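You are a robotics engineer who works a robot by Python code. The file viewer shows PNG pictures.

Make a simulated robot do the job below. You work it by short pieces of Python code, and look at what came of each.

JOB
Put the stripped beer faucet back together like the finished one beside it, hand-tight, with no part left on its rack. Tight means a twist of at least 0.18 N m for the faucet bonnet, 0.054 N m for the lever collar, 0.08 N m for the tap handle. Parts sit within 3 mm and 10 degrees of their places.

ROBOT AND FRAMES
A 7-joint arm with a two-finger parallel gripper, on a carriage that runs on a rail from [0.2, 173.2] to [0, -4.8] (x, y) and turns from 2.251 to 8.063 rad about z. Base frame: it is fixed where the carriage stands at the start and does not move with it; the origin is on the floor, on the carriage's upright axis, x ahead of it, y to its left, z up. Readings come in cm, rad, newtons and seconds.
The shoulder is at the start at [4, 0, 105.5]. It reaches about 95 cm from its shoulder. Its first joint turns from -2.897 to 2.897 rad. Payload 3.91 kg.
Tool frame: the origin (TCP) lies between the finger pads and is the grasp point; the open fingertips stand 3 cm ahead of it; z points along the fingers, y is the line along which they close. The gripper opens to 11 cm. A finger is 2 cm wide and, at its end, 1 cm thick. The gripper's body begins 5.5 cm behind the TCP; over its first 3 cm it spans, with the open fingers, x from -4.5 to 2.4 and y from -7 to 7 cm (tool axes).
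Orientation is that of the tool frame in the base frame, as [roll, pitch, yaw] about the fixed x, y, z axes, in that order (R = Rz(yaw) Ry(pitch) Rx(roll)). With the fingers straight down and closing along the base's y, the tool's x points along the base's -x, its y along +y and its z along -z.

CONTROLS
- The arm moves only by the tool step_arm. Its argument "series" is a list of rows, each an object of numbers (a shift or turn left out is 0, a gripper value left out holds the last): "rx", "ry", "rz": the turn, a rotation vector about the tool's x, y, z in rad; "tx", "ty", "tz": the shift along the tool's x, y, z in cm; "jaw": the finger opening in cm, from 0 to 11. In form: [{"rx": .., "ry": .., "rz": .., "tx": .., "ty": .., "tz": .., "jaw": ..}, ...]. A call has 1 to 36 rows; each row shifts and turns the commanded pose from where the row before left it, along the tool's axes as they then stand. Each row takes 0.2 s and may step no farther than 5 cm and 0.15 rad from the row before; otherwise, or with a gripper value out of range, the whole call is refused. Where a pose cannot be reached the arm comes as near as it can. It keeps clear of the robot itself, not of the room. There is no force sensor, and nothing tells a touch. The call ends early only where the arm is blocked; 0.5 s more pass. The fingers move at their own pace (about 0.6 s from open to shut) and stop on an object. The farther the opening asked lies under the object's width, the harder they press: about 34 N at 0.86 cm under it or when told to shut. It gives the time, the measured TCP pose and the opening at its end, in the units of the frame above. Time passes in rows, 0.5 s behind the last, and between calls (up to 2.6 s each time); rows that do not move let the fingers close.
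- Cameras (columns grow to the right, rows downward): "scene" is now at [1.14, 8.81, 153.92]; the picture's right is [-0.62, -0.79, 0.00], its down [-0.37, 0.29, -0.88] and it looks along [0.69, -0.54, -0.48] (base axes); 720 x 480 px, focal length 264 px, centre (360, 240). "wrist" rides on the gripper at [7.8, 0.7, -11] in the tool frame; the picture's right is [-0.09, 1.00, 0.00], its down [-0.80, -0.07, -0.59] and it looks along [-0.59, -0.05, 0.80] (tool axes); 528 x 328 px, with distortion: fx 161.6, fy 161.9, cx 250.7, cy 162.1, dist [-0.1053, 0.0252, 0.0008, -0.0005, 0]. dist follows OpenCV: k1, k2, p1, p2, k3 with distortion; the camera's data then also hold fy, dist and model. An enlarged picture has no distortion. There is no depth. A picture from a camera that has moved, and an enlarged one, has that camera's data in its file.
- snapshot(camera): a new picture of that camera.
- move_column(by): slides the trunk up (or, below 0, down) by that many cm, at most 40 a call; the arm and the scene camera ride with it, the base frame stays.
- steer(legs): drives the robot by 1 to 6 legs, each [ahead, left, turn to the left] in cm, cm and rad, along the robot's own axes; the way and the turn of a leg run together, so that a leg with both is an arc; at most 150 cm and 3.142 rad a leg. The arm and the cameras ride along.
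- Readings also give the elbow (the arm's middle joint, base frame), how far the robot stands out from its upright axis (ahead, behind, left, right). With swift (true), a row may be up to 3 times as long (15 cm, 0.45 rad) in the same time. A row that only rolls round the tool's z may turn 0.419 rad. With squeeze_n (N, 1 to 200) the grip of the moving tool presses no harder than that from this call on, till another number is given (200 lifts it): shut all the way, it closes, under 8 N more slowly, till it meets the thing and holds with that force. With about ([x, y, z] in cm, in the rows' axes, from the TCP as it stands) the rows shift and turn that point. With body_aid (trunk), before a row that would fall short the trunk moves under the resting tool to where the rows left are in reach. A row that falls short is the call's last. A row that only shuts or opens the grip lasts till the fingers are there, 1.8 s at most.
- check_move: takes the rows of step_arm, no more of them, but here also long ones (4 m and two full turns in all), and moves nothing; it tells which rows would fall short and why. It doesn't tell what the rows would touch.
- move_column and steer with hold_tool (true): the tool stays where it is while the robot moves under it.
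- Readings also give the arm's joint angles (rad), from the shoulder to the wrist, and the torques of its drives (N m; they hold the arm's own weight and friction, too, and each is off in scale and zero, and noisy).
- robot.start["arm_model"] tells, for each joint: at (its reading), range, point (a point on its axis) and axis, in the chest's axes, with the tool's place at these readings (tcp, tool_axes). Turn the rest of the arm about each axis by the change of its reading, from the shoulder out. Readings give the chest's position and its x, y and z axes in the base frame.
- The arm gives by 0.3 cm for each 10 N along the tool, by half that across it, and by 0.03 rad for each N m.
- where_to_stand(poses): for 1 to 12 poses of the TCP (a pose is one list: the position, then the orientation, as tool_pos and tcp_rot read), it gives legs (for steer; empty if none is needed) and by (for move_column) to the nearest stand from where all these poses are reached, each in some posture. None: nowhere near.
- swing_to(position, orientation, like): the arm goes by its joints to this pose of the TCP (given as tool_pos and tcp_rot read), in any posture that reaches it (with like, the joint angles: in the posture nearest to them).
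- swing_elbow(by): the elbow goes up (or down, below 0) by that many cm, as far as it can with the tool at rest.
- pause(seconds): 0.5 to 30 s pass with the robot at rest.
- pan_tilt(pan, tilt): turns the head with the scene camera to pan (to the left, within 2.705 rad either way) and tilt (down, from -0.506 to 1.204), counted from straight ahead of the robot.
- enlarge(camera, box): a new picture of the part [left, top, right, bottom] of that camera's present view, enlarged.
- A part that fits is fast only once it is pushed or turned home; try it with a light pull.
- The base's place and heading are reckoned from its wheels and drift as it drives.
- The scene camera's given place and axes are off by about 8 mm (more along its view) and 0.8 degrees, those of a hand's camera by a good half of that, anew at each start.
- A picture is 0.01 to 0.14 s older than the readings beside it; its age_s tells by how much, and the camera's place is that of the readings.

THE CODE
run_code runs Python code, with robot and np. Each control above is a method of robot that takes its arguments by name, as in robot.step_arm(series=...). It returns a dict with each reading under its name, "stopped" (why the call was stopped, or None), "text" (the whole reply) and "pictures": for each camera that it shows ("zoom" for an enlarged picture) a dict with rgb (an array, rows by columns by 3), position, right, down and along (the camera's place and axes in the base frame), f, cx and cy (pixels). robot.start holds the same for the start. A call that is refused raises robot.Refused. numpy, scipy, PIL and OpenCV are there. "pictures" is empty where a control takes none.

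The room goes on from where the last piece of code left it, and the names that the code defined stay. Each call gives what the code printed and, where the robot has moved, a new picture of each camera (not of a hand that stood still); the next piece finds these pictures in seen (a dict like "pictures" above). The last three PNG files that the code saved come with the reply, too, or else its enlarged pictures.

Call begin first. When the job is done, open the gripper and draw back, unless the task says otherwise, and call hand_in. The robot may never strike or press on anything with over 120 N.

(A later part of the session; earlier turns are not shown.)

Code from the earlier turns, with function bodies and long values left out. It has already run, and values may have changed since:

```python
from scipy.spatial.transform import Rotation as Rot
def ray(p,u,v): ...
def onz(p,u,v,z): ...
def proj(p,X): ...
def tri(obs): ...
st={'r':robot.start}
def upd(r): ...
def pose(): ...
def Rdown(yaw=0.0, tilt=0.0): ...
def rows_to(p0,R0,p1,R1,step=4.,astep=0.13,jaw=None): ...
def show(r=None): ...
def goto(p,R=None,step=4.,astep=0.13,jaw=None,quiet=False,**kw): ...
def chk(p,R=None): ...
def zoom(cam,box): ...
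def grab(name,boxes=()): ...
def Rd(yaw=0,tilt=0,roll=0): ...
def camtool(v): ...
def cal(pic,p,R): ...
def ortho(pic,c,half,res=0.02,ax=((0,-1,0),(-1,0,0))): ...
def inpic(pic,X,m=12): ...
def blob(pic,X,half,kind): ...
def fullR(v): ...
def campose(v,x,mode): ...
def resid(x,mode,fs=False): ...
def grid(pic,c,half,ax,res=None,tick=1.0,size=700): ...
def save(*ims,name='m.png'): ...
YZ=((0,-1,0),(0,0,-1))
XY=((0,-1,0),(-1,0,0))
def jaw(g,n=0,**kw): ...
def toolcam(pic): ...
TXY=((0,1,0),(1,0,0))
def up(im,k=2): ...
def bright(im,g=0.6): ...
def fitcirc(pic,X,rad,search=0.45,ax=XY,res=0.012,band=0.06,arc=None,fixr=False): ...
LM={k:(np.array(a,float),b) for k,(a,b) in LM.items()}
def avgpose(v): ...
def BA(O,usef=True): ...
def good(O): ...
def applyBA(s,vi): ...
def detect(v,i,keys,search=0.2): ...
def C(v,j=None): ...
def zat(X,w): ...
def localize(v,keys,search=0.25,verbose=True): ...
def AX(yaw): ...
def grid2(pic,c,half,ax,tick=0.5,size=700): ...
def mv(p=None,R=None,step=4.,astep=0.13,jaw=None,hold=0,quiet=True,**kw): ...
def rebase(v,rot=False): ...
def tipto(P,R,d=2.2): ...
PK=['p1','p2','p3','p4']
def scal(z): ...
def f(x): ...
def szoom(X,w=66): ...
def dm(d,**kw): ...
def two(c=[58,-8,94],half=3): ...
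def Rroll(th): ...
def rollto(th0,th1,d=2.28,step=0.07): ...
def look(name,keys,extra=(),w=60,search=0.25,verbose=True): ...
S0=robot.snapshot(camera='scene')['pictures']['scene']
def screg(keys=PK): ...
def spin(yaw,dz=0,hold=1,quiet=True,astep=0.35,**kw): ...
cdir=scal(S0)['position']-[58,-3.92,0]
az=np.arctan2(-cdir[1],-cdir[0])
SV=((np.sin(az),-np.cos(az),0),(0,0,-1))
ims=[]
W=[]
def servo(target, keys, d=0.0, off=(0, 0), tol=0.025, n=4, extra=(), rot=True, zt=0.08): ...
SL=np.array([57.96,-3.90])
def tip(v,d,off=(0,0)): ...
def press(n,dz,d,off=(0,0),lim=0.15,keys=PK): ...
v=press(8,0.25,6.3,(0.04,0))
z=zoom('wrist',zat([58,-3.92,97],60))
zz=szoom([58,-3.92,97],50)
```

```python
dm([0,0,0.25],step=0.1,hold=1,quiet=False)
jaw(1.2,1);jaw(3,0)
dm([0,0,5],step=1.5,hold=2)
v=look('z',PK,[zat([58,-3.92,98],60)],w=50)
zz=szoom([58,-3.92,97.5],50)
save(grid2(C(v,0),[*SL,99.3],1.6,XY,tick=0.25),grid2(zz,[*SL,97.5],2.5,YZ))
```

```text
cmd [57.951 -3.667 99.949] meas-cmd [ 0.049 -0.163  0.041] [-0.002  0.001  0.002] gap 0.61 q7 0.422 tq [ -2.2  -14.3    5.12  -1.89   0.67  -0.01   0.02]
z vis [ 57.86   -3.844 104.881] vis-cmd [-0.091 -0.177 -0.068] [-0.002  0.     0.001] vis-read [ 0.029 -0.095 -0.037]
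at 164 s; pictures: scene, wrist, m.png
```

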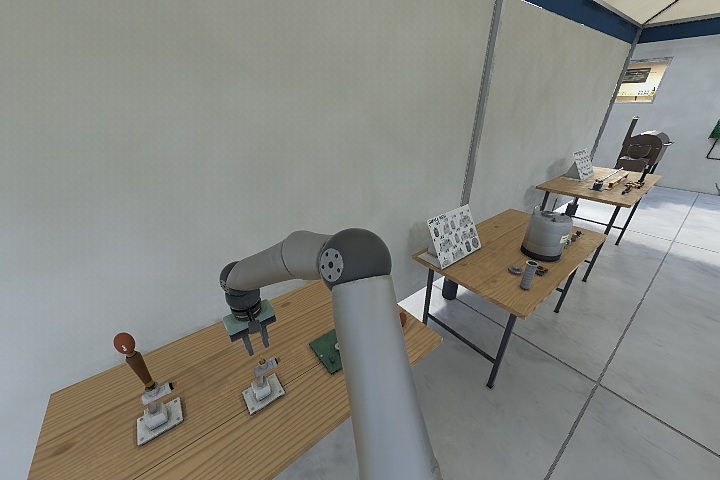

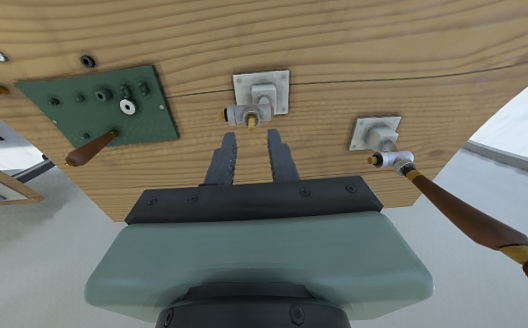

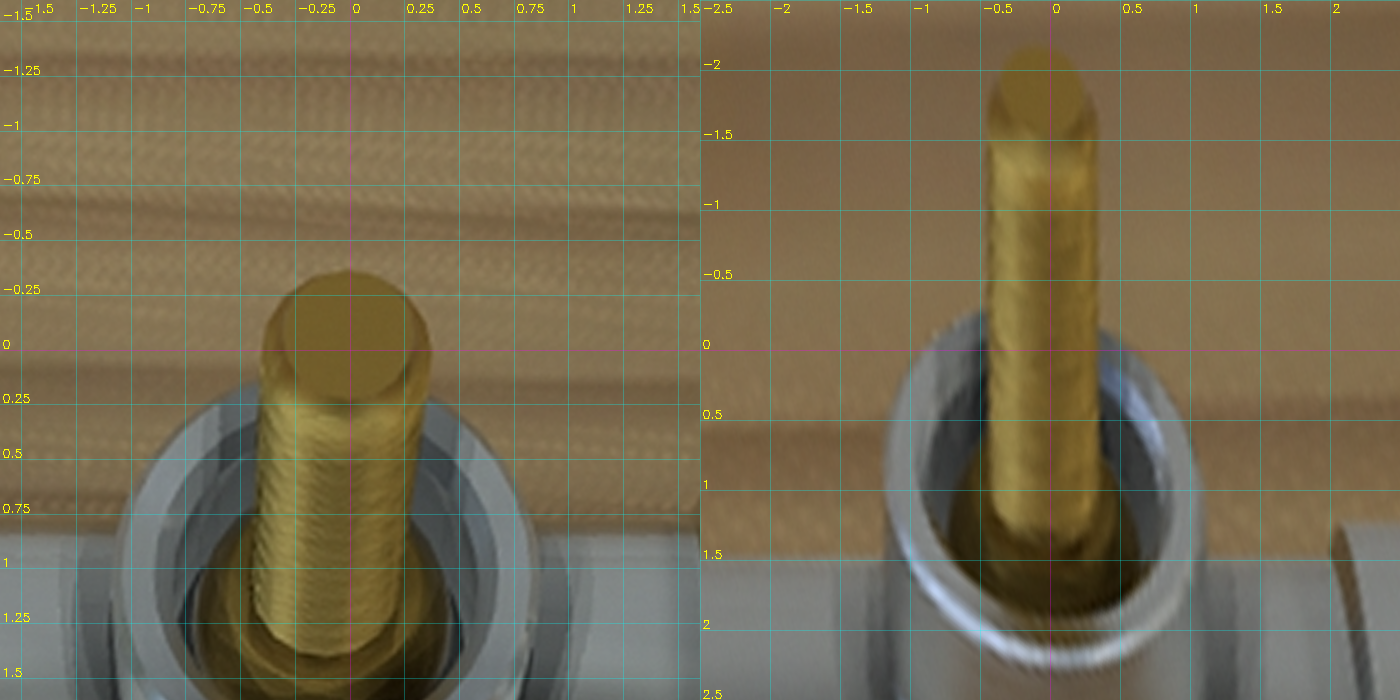

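```python
LM['ltop']=(np.array([58.02,-3.89,99.3]),0.3)
rebase(v,True)
mv([55,-15,107],Rd(0),step=3)
mv([47,-32,104],Rd(0),step=3)
mv([46.6,-40,92],Rd(0,0.45),step=3,hold=1,quiet=False)
v1=look('wa',['s1','washer','bonnet'],[zat(LM['washer'][0],45),zat([48.2,-32.7,84.8],45),zat([50.2,-51,87.5],110)])
save(up(bright(v1['z'][0]['rgb'],0.8)),name='m.png');save(up(bright(v1['z'][1]['rgb'],0.5)),name='m2.png')
```

```text
cmd [ 46.6 -40.   92. ] meas-cmd [-0.01  0.12 -0.01] [-0.001 -0.001 -0.001] gap 3.02 q7 -0.4 tq [ -1.2  -15.74   4.94  -1.72   0.16  -0.21   0.03]
wa vis [ 46.707 -39.892  92.095] vis-cmd [0.107 0.108 0.095] [-0.002 -0.001 -0.   ] vis-read [0.09  0.014 0.043]
at 169 s; pictures: scene, wrist, m.png, m2.png
```

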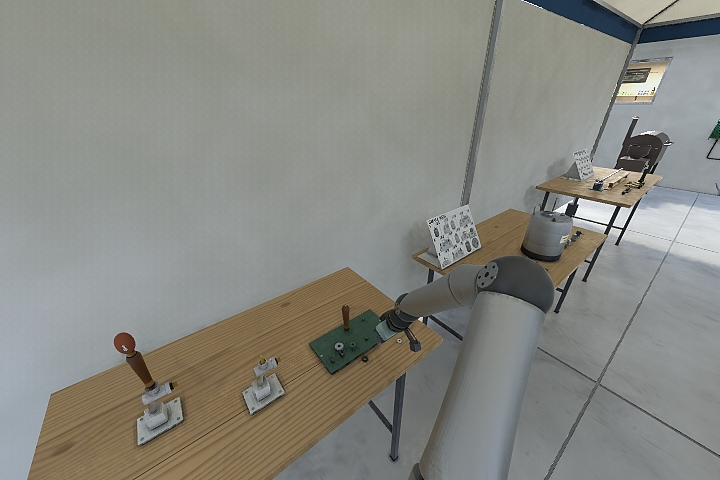

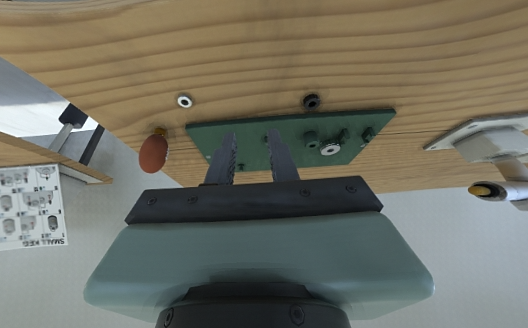

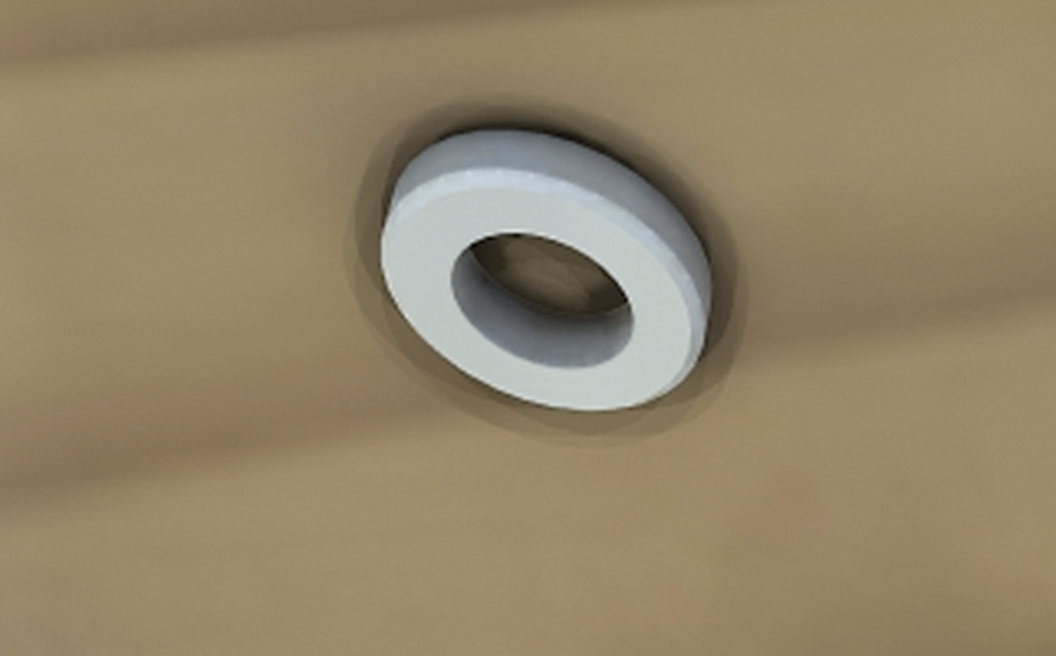

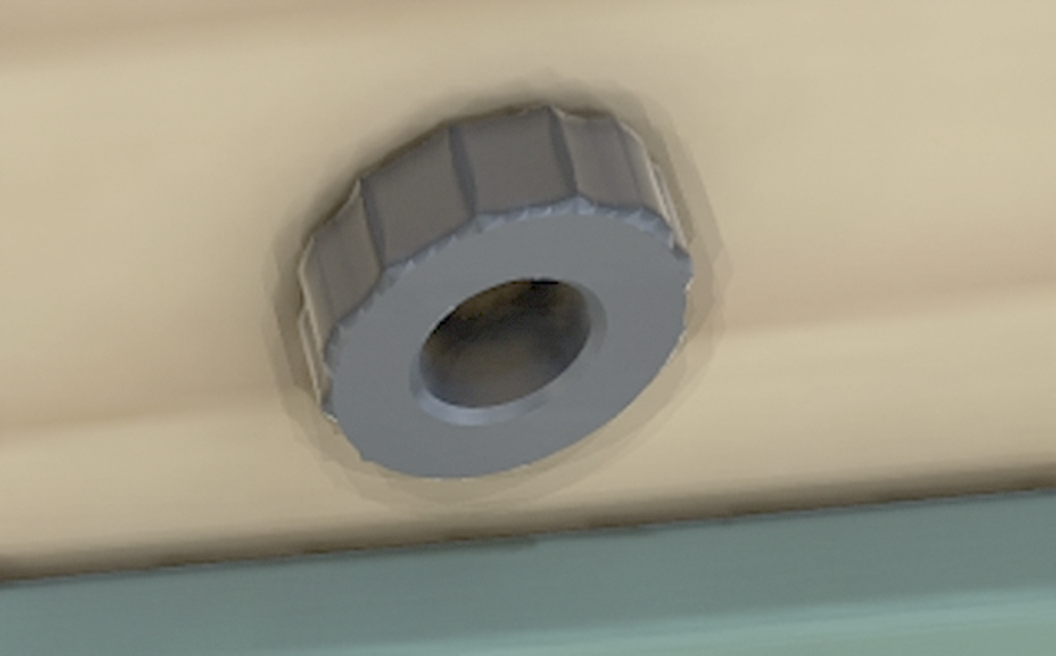

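```python
rebase(v1,True)
RW=Rd(-0.8)
mv([46.6,-42,97],Rd(-0.4),step=3)
mv([46.61,-47.11,93],RW,step=2,hold=3,jaw=2.6)
v2=look('wb',['s1','washer','bonnet'],[zat(LM['washer'][0],45),zat([48.2,-32.7,84.8],45)])
W0=LM['washer'][0]
for v in (v1,v2):
    for rad in (0.41,0.69):
        res,im=fitcirc(C(v,0),W0,rad,search=0.15); print(res)
save(grid2(C(v1,0),W0,1.2,XY,tick=0.2,size=500),grid2(C(v2,0),W0,1.2,XY,tick=0.2,size=500),grid2(C(v1,0),[W0[0],W0[1],84.2],1.2,XY,tick=0.2,size=500))
print(C(v1,0)['position'],C(v2,0)['position'])
```

```text
wb vis [ 46.61  -46.999  92.899] vis-cmd [-0.     0.111 -0.101] [ 0.002 -0.004 -0.002] vis-read [0.08  0.01  0.076]
(array([ 46.661, -47.146,  84.561]), np.float64(0.4350132537477003), 1.0)
(array([ 46.666, -47.142,  84.561]), np.float64(0.7209482499697258), 0.5)
(array([ 46.632, -47.125,  84.561]), np.float64(0.4346536573844243), 1.0)
(array([ 46.615, -47.106,  84.561]), np.float64(0.7733168099414781), 1.0)
[ 34.879 -39.19   98.916] [ 41.73  -41.033 104.191]
at 172 s; pictures: scene, wrist, m.png
```

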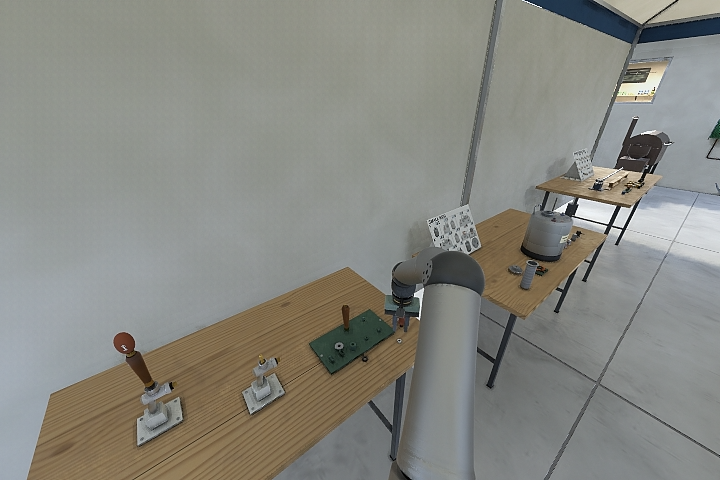

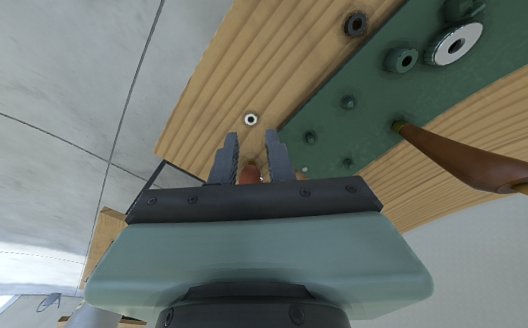

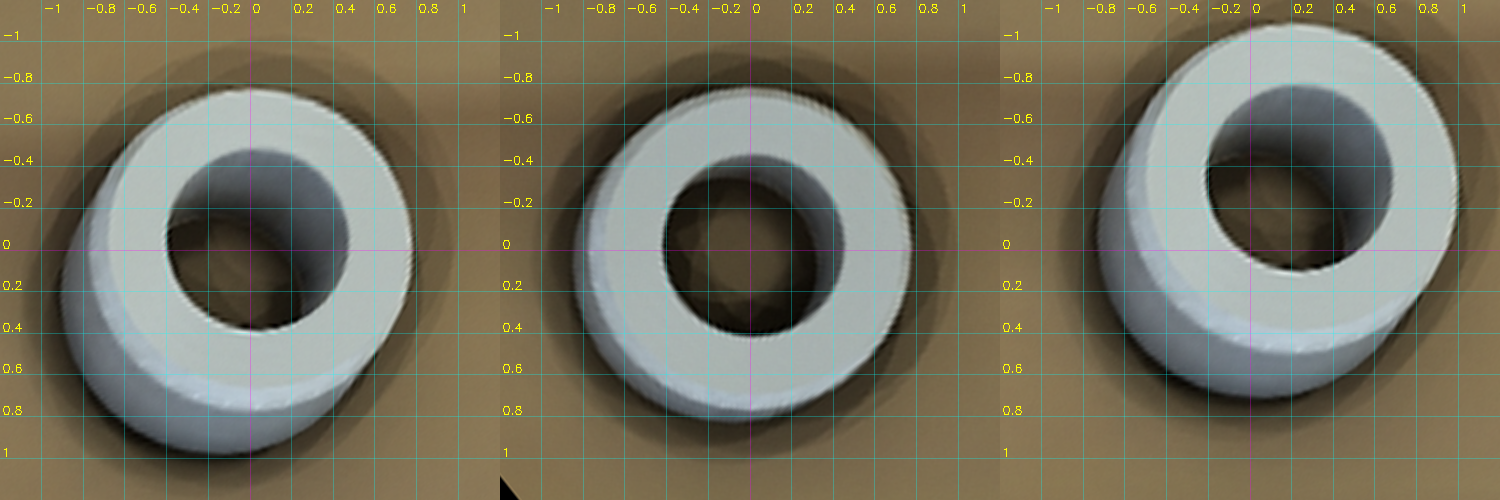

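```python
LM['whole']=(np.array([46.615,-47.11,84.62]),0.435)
rebase(v2,True)
WK=['whole','s1','bonnet']
mv([46.615,-47.11,88.2],RW,step=1.2,hold=1)
v=servo([46.615,-47.11,87.6],WK,0,tol=0.05,n=3)
v=press(7,0.12,0,keys=WK,lim=0.1)
z=zoom('wrist',zat(W0,60));save(up(z['rgb']))
```

```text
err [ 0.028  0.128 -0.583] tilt [ 0.002 -0.002]
err [-0.079  0.055 -0.086] tilt [ 0.003 -0.004]
err [0.072 0.018 0.026] tilt [-0.004  0.004]
start [ 46.543 -47.128  87.574] [ -0.94 -19.22   2.31  -2.7    0.08   0.13   0.01]
tip [ 46.522 -47.043  87.36 ] lag -0.09 [ -0.94 -19.05   2.32  -2.86   0.05   0.1    0.01]
tip [ 46.531 -47.018  87.263] lag -0.07 [ -0.82 -19.58   2.56  -2.55   0.05   0.08  -0.05]
tip [ 46.455 -47.084  87.193] lag -0.02 [ -0.93 -19.58   2.47  -2.68   0.06   0.08   0.  ]
tip [ 46.487 -47.111  86.981] lag -0.11 [ -0.81 -19.46   2.33  -2.37   0.04   0.1   -0.01]
tip [ 46.443 -46.998  87.05 ] lag 0.08 [ -1.19 -18.59   1.96  -1.96   0.11   0.04   0.04]
tip [ 46.453 -46.993  87.042] lag 0.19 [ -1.09 -17.53   1.56  -2.03   0.1    0.04   0.02]
at 179 s; pictures: scene, wrist, m.png
```

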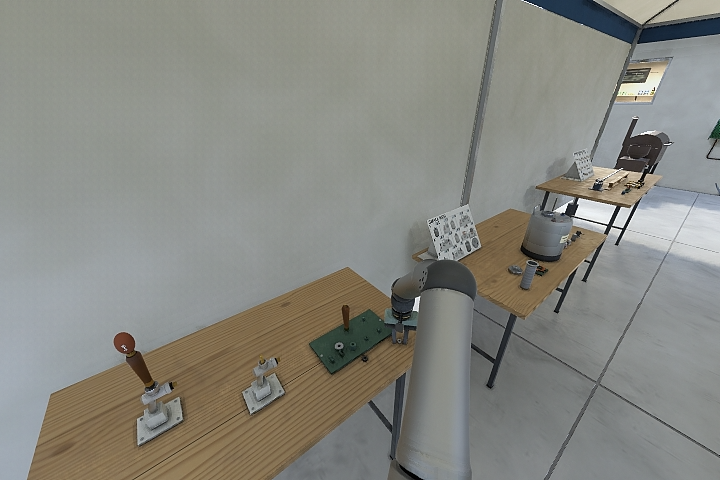

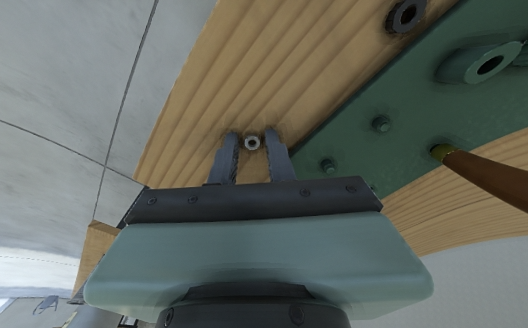

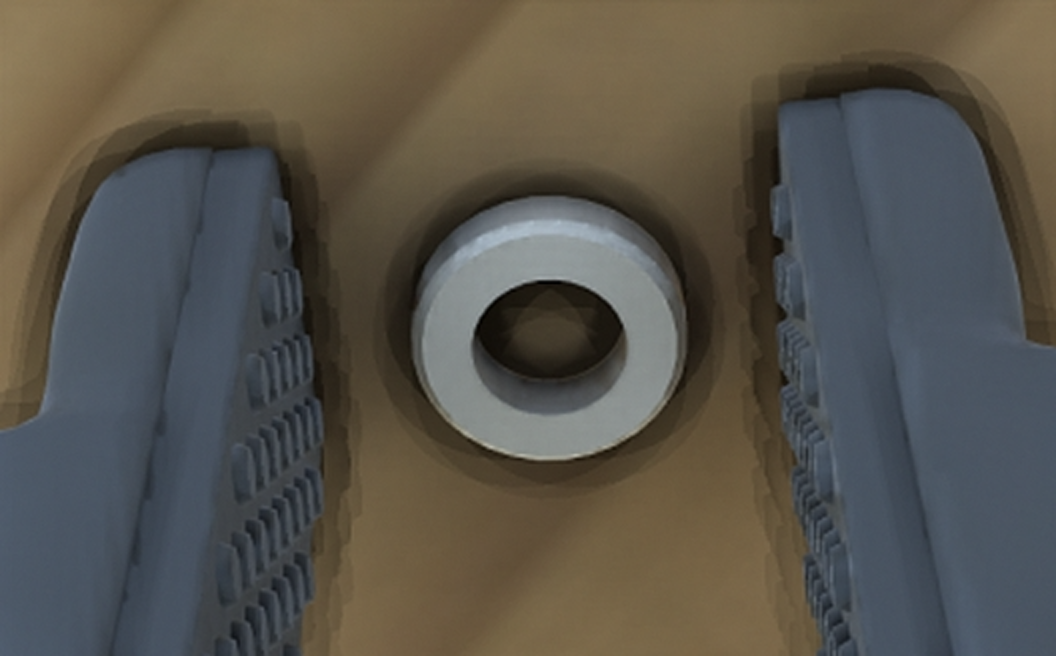

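```python
dm([0.0,0.0,0.33],step=0.2,hold=1)
v=servo([46.615,-47.11,87.09],WK,0,tol=0.06,zt=0.05,n=4,rot=False)
jaw(1.9,1)
r=jaw(0,3,squeeze_n=7);print(r['finger_gap'])
r=jaw(0,2,squeeze_n=15);print(r['finger_gap'])
v=look('s',WK,[zat(W0,60)],w=50)
im1=v['z'][0]
dm([0,0,1.5],step=0.5,hold=1,quiet=False)
z=zoom('wrist',[222,120,282,158])
save(grid2(toolcam(im1),[0,0,2.45],1.5,TXY,tick=0.25),grid2(toolcam(z),[0,0,2.45],1.5,TXY,tick=0.25))
```

```text
err [ 0.167 -0.11   0.011] tilt [-0.005  0.001]
err [ 0.024  0.038 -0.029] tilt [-0.005  0.002]
1.39
1.38
s vis [ 46.611 -47.132  87.141] vis-cmd [-0.12  -0.095 -0.011] [ 0.002  0.001 -0.001] vis-read [-0.     0.104 -0.031]
cmd [ 46.731 -47.038  88.652] meas-cmd [-0.121 -0.122 -0.012] [ 0.004  0.002 -0.001] gap 1.38 q7 0.286 tq [ -1.01 -18.92   2.42  -3.14   0.14   0.16  -0.06]
at 184 s; pictures: scene, wrist, m.png
```

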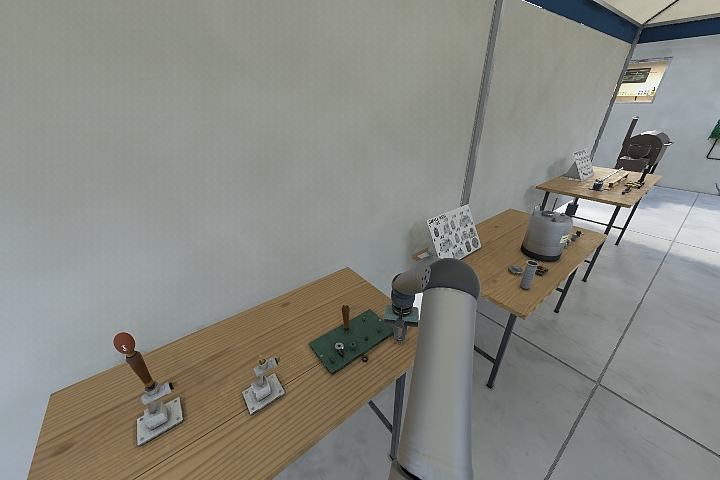

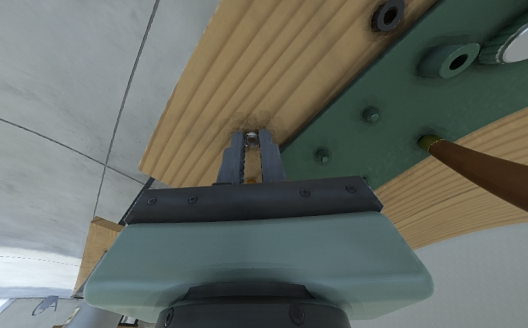

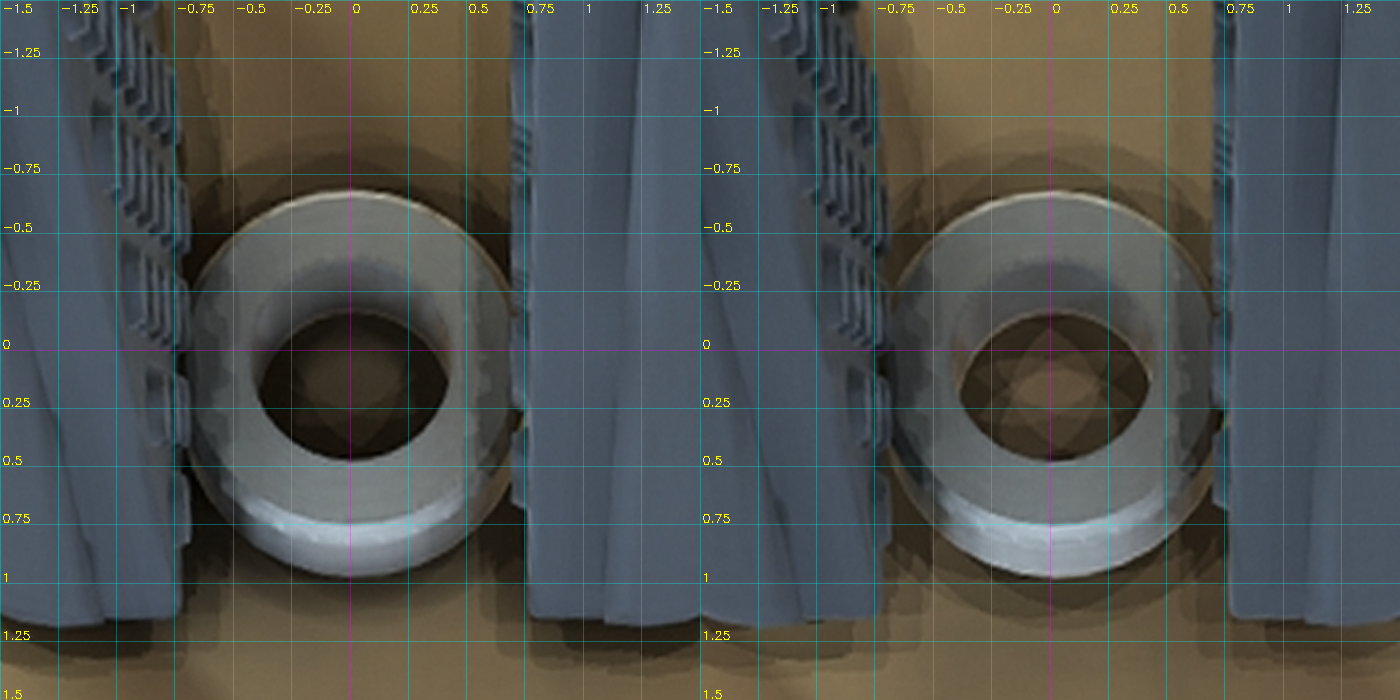

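```python
dm([0,0,7],step=2)
mv([47,-40,106],Rd(-0.5),step=3)
mv([57.98,-3.9,106],Rd(0),step=3,hold=1);st['yaw']=0.
v=look('s',PK,[zat(LM['ltop'][0],50)],w=50);rebase(v,True)
res,im=fitcirc(C(v,0),LM['ltop'][0],0.3,search=0.2);print(res)
mv([58.0,-3.9,103.2],Rd(0),step=1,hold=1)
v=servo([58.02,-3.89,99.6],PK,2.92,tol=0.04,extra=[zat(LM['ltop'][0],50)])
zz=szoom([58,-3.92,99],50)
save(grid2(C(v,0),[58.02,-3.89,99.3],1.5,XY,tick=0.25),grid2(zz,[*SL,99],2.5,YZ))
```

```text
s vis [ 57.931  -4.077 105.899] vis-cmd [-0.049 -0.177 -0.101] [0.003 0.005 0.   ] vis-read [-0.073 -0.131 -0.133]
(array([57.969, -3.941, 99.3  ]), np.float64(0.33514143123443274), 0.6527777777777778)
err [ 0.033 -0.072 -0.744] tilt [-0.     0.002]
err [0.044 0.063 0.065] tilt [0.001 0.001]
err [ 0.011 -0.004 -0.104] tilt [0.001 0.002]
err [-0.    -0.032  0.081] tilt [-0.     0.003]
at 192 s; pictures: scene, wrist, m.png
```

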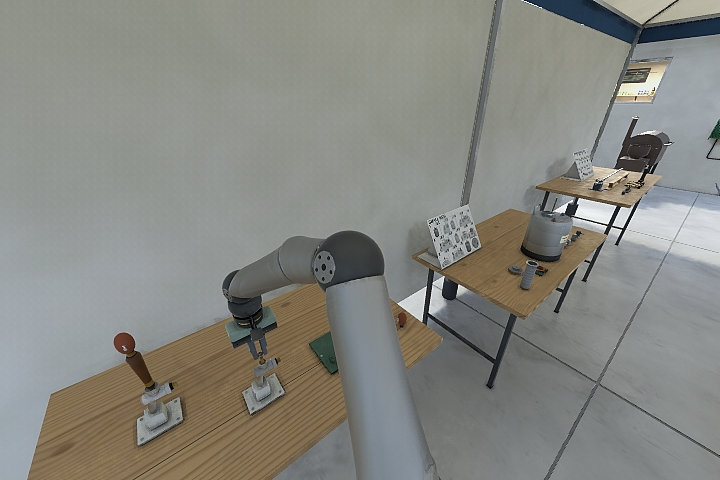

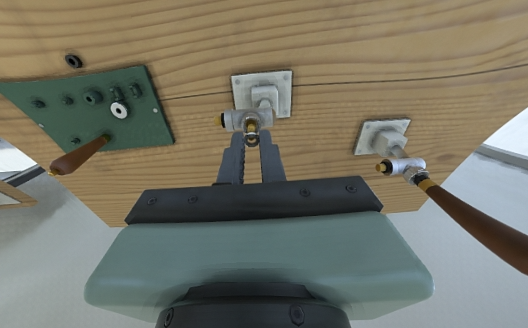

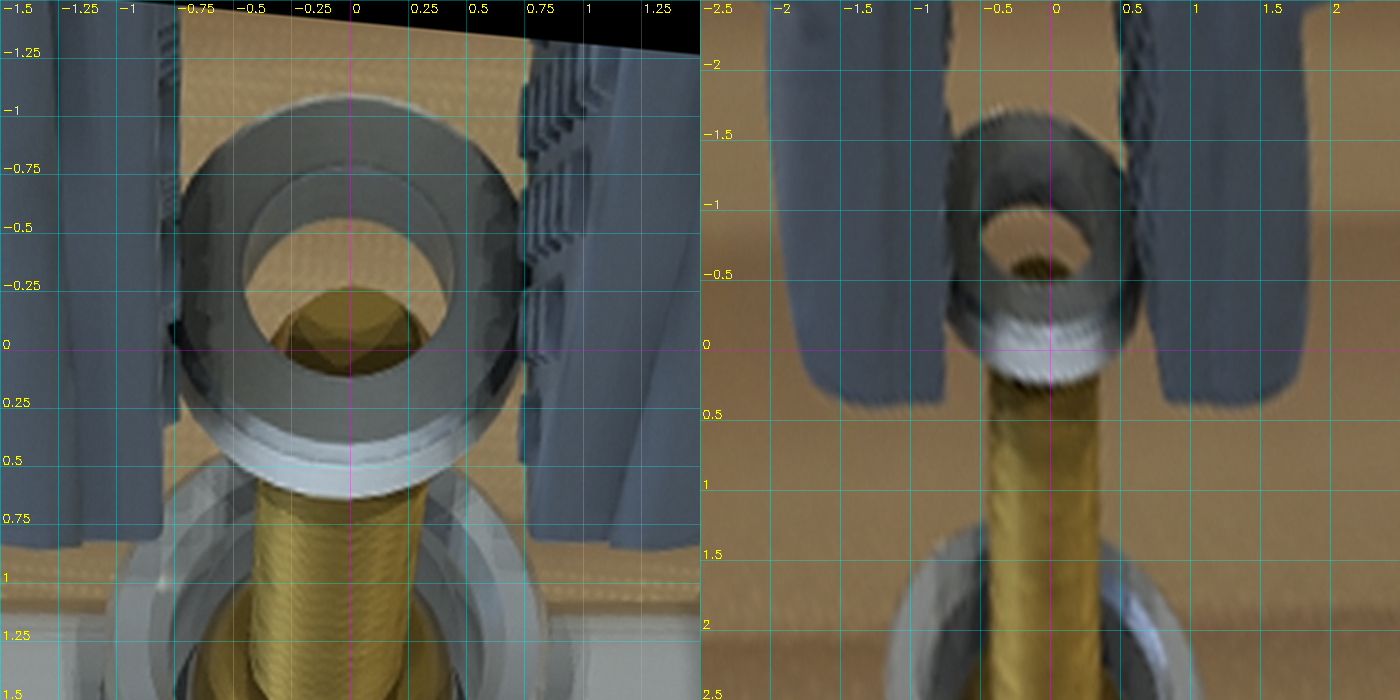

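```python
dm([-0.03,-0.02,0])
v=press(3,0.25,2.92,lim=0.2)
z=zoom('wrist',[222,115,282,153]);zz=szoom([58,-3.92,99],50)
save(up(z['rgb']),grid2(zz,[*SL,99],2.5,YZ))
```

```text
start [58.03  -3.958 99.548] [ -0.92 -15.64   3.52  -2.74  -0.04   0.09   0.  ]
tip [58.013 -3.919 99.343] lag 0.05 [ -0.77 -15.08   3.4   -3.09   0.01   0.07  -0.02]
tip [58.01  -3.929 99.151] lag 0.10 [ -0.77 -15.51   3.58  -3.14   0.08   0.1   -0.03]
tip [57.993 -3.908 98.946] lag 0.15 [ -0.78 -15.54   3.59  -3.02   0.04   0.09  -0.02]
at 196 s; pictures: scene, wrist, m.png
```

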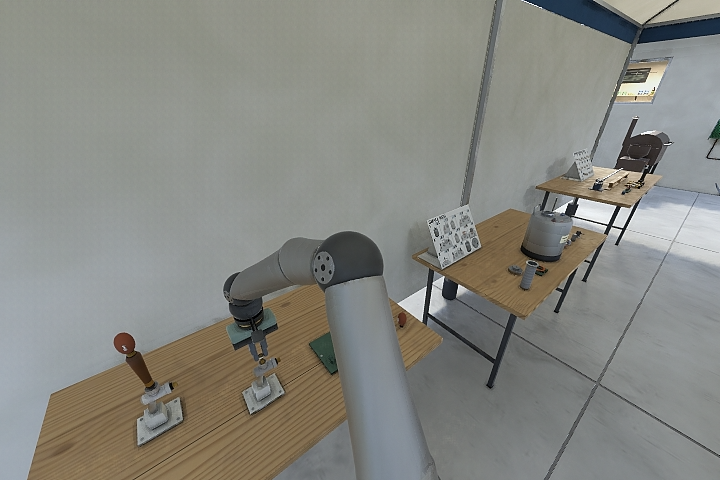

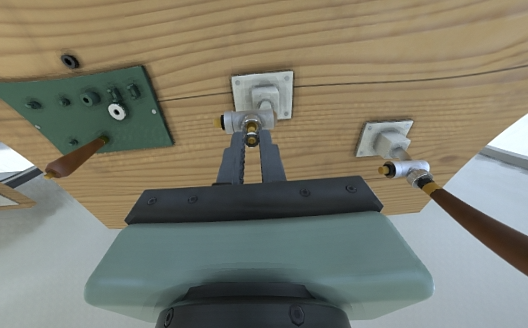

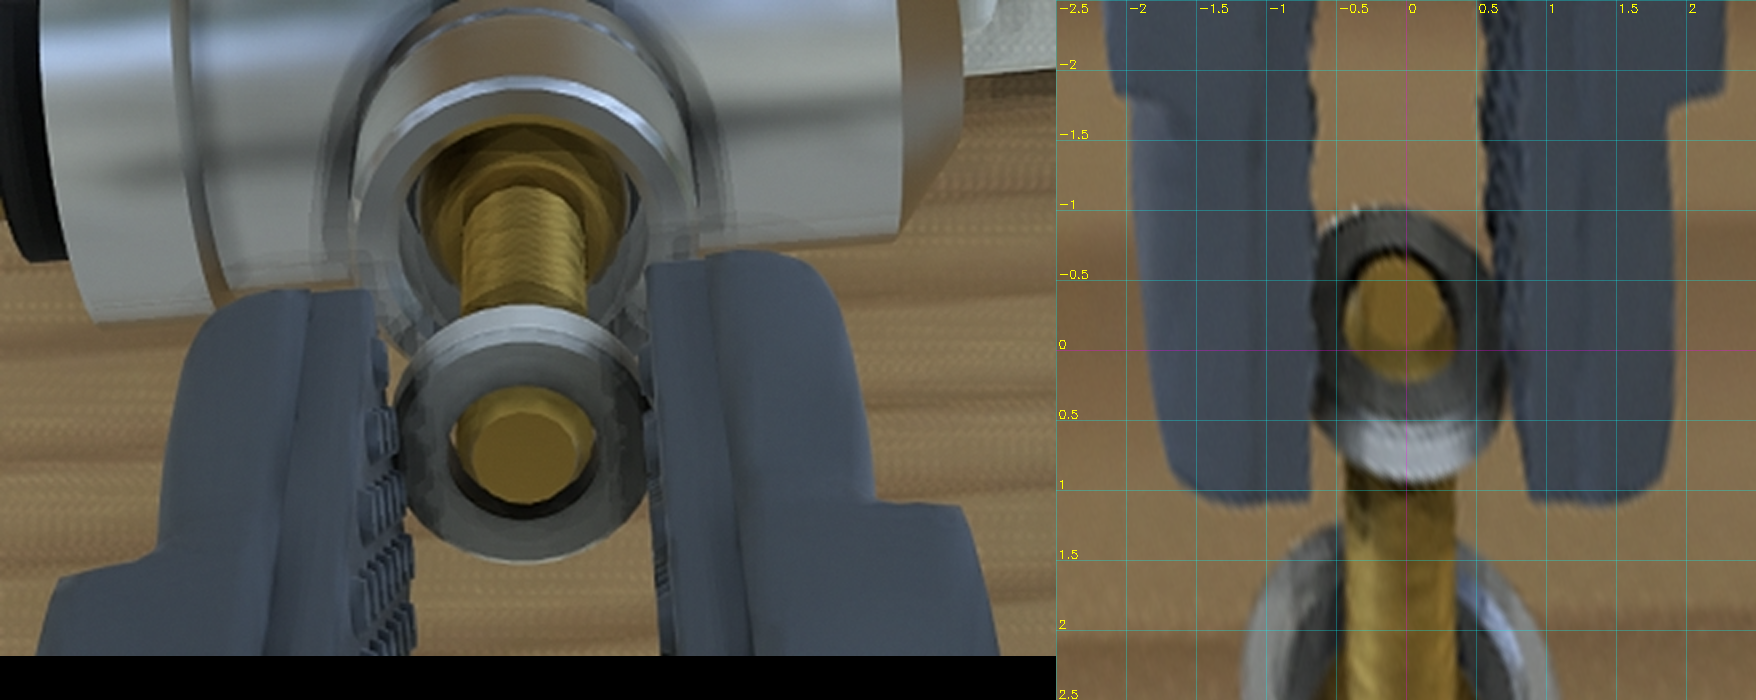

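```python
dm([0,0,-1.0],step=0.25,hold=1,quiet=False)
dm([0,0,-0.9],step=0.25,hold=1,quiet=False)
v=servo([57.99,-3.91,96.9],PK,2.92,tol=0.06,n=2,rot=False)
v=press(3,0.15,2.92,lim=0.15)
z=zoom('wrist',[222,115,282,153]);zz=szoom([58,-3.92,97],50)
save(up(z['rgb']),grid2(zz,[*SL,97],2.5,YZ))
```

```text
cmd [ 58.058  -3.933 100.667] meas-cmd [-0.048  0.023  0.263] [ 0.001 -0.002 -0.002] gap 1.38 q7 0.384 tq [ -0.81 -15.28   3.67  -3.08   0.07   0.06   0.  ]
cmd [58.058 -3.933 99.767] meas-cmd [-0.028  0.013  0.083] [ 0.001 -0.002 -0.002] gap 1.38 q7 0.391 tq [ -1.02 -15.83   3.42  -3.01   0.02   0.06   0.02]
err [-0.021  0.041 -0.047] tilt [-0.001  0.002]
start [58.013 -3.951 96.945] [ -1.02 -15.83   3.42  -3.01   0.02   0.06   0.02]
tip [58.021 -3.938 96.772] lag -0.02 [ -0.65 -15.72   3.56  -2.78   0.06   0.09   0.01]
tip [58.009 -3.946 96.664] lag 0.02 [ -0.08 -15.58   3.55  -3.5   -0.35  -0.16   0.  ]
tip [58.    -3.945 96.621] lag 0.13 [ -0.59 -15.11   2.81  -2.46  -0.06  -0.01  -0.03]
at 200 s; pictures: scene, wrist, m.png
```

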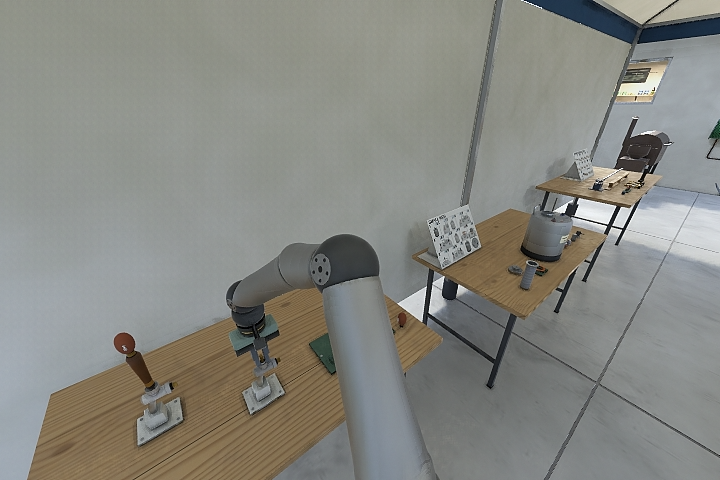

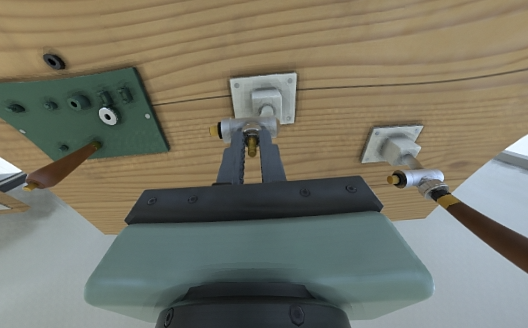

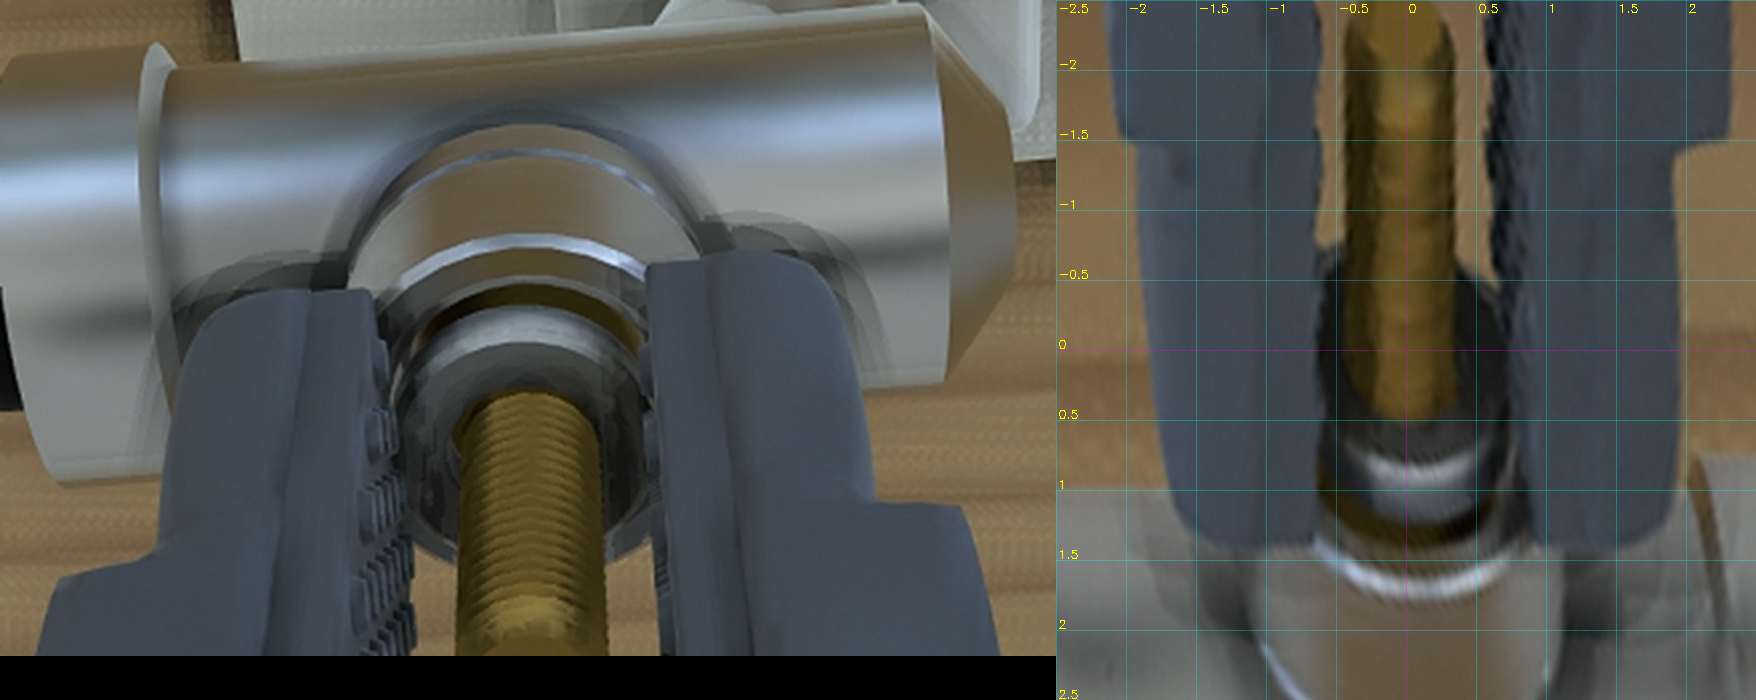

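```python
dm([0,0.03,0.08],step=0.1)
jaw(2.0,2);jaw(3.2,0)
dm([0,0,5],step=1.5,hold=2)
v=look('z',PK,[zat([58,-3.92,97],50)],w=50)
zz=szoom([58,-3.92,97.5],50)
save(up(v['z'][0]['rgb']),grid2(zz,[*SL,97],2.5,YZ))
```

```text
z vis [ 57.991  -3.843 104.49 ] vis-cmd [-0.067  0.061  0.093] [-0.002 -0.002  0.   ] vis-read [ 0.066 -0.06  -0.006]
at 203 s; pictures: scene, wrist, m.png
```

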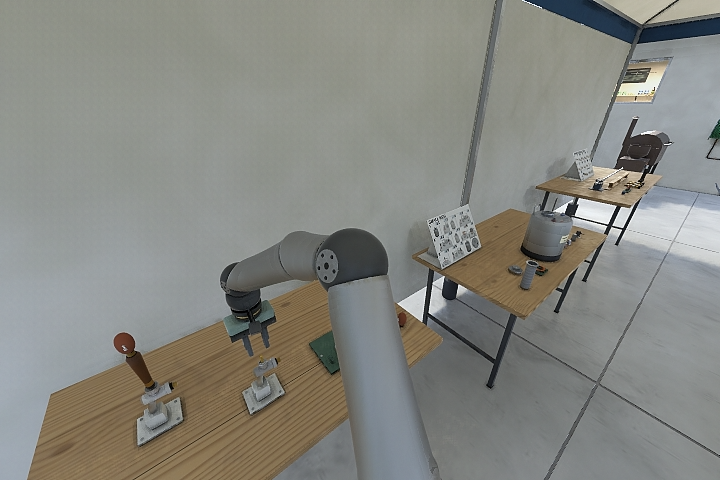

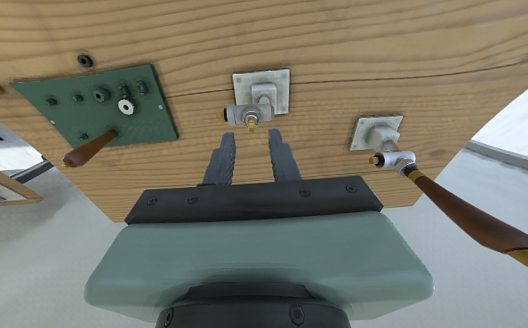

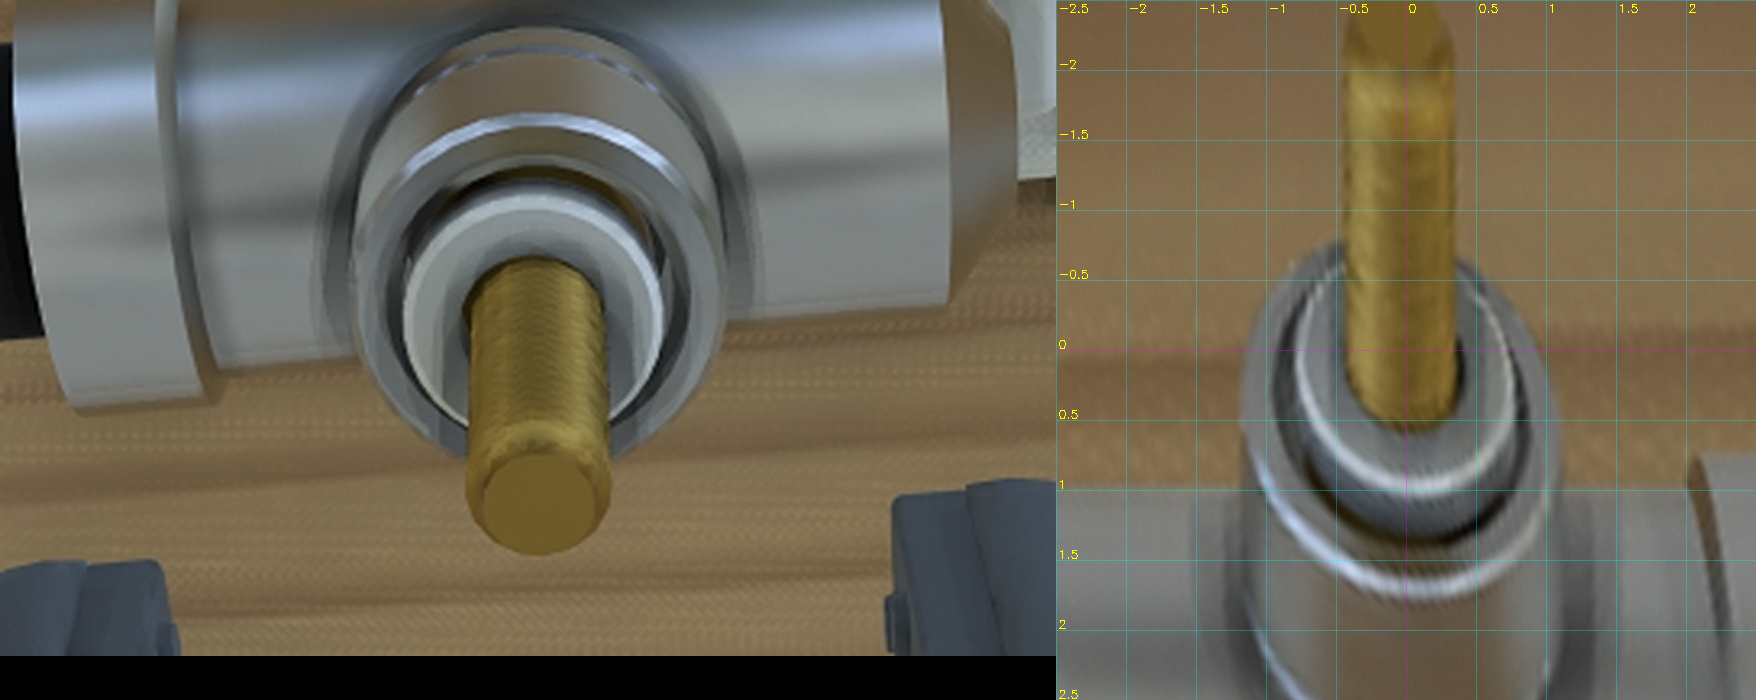

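```python
rebase(v)
mv([57.99,-3.9,102.6],jaw=1.15,step=1,hold=2)
v=servo([57.99,-3.9,99.7],PK,2.82,tol=0.05,n=3,rot=False)
dm([0,0,-2.5],step=0.3,hold=1)
v=press(6,0.13,2.82,lim=0.18)
dm([0,0,0.5],step=0.2);jaw(3.2,0)
dm([0,0,4.5],step=1.5,hold=2)
v=look('z',PK,[zat([58,-3.92,97],50)],w=50)
zz=szoom([58,-3.92,97.5],50)
save(up(v['z'][0]['rgb']),grid2(zz,[*SL,97],2.5,YZ))
```

```text
err [-0.019  0.028 -0.072] tilt [0.002 0.002]
start [58.067 -3.954 97.223] [ -0.82 -15.8    3.7   -2.67   0.03   0.1    0.03]
tip [58.065 -3.932 97.109] lag 0.02 [ -0.84 -15.92   3.62  -2.91   0.08   0.11  -0.03]
tip [58.055 -3.956 97.037] lag 0.07 [ -0.82 -15.56   3.78  -2.98   0.08   0.11  -0.01]
tip [58.053 -3.946 96.953] lag 0.12 [ -0.89 -15.21   3.51  -2.79   0.11   0.11   0.01]
tip [58.047 -3.944 96.955] lag 0.25 [ -0.79 -13.85   2.83  -2.22   0.09   0.12  -0.04]
z vis [ 58.002  -3.992 104.587] vis-cmd [ 0.012 -0.092  0.007] [-0.001 -0.002  0.001] vis-read [ 0.007  0.04  -0.003]
at 212 s; pictures: scene, wrist, m.png
```

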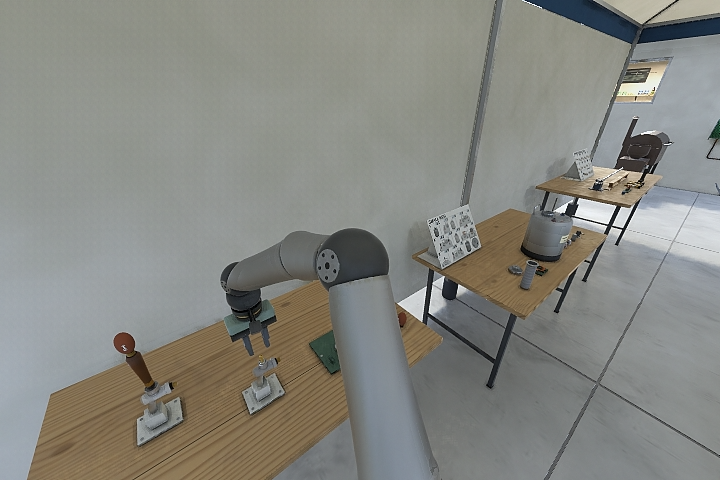

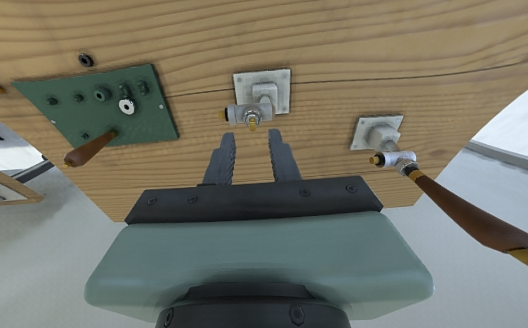

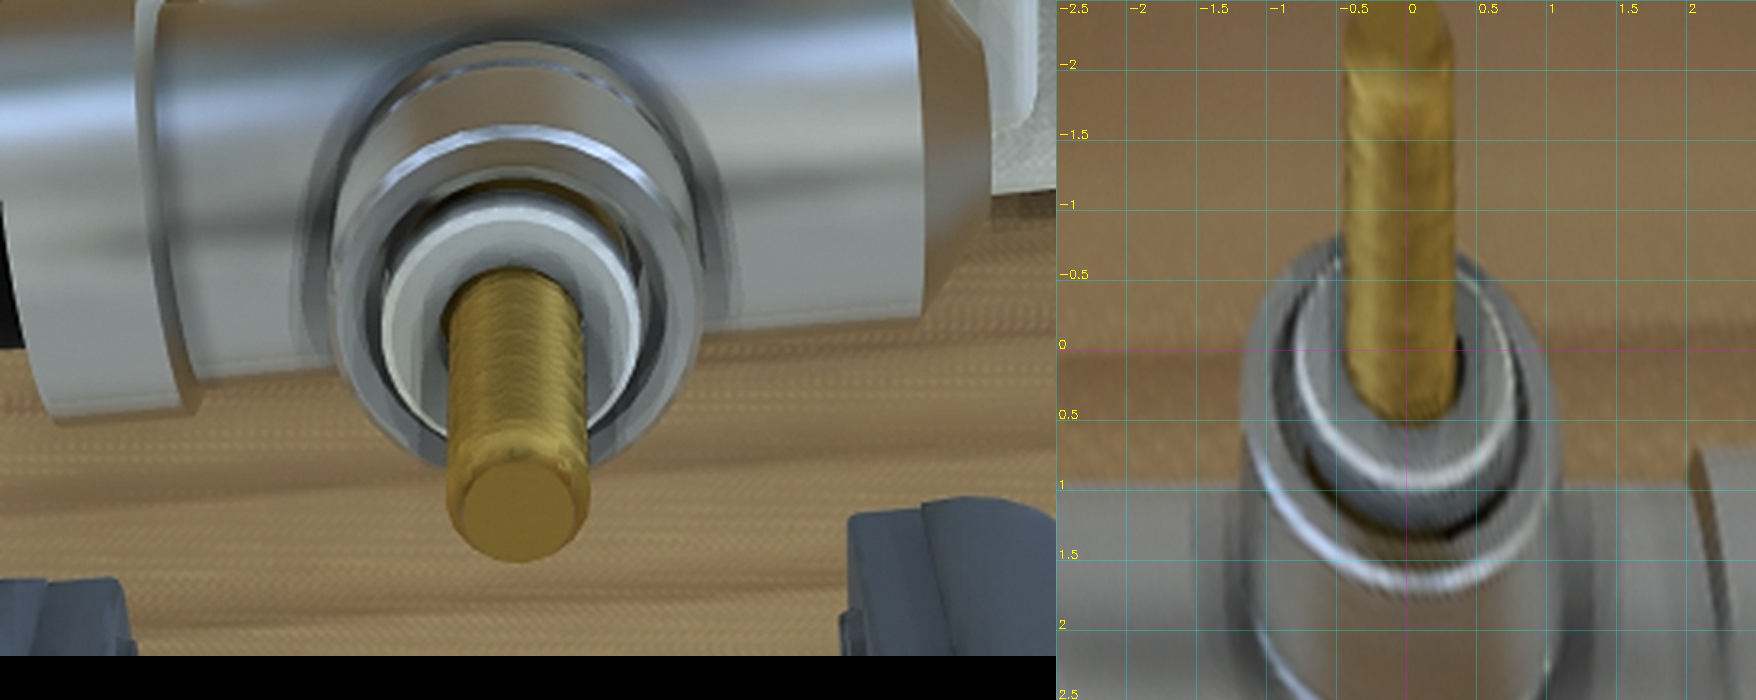

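```python
rebase(v,True)
RB=Rd(-0.4)
mv([56.8,-20,105],Rd(-0.2),step=3,jaw=4.2)
mv([56.8,-28.2,96],RB,step=2,hold=3)
BK=['bonnet','s2','s1']
v=look('ba',BK,[zat([55.5,-28.2,86],120),zat([56.8,-28.2,86],50)],w=50)
save(bright(grid(C(v,0),[55.5,-28.2,86.4],6,XY),0.7),up(v['z'][1]['rgb']))
```

```text
ba vis [ 56.853 -28.022  96.07 ] vis-cmd [0.053 0.178 0.07 ] [-0.002  0.003  0.003] vis-read [-0.11  -0.03   0.048]
at 216 s; pictures: scene, wrist, m.png
```

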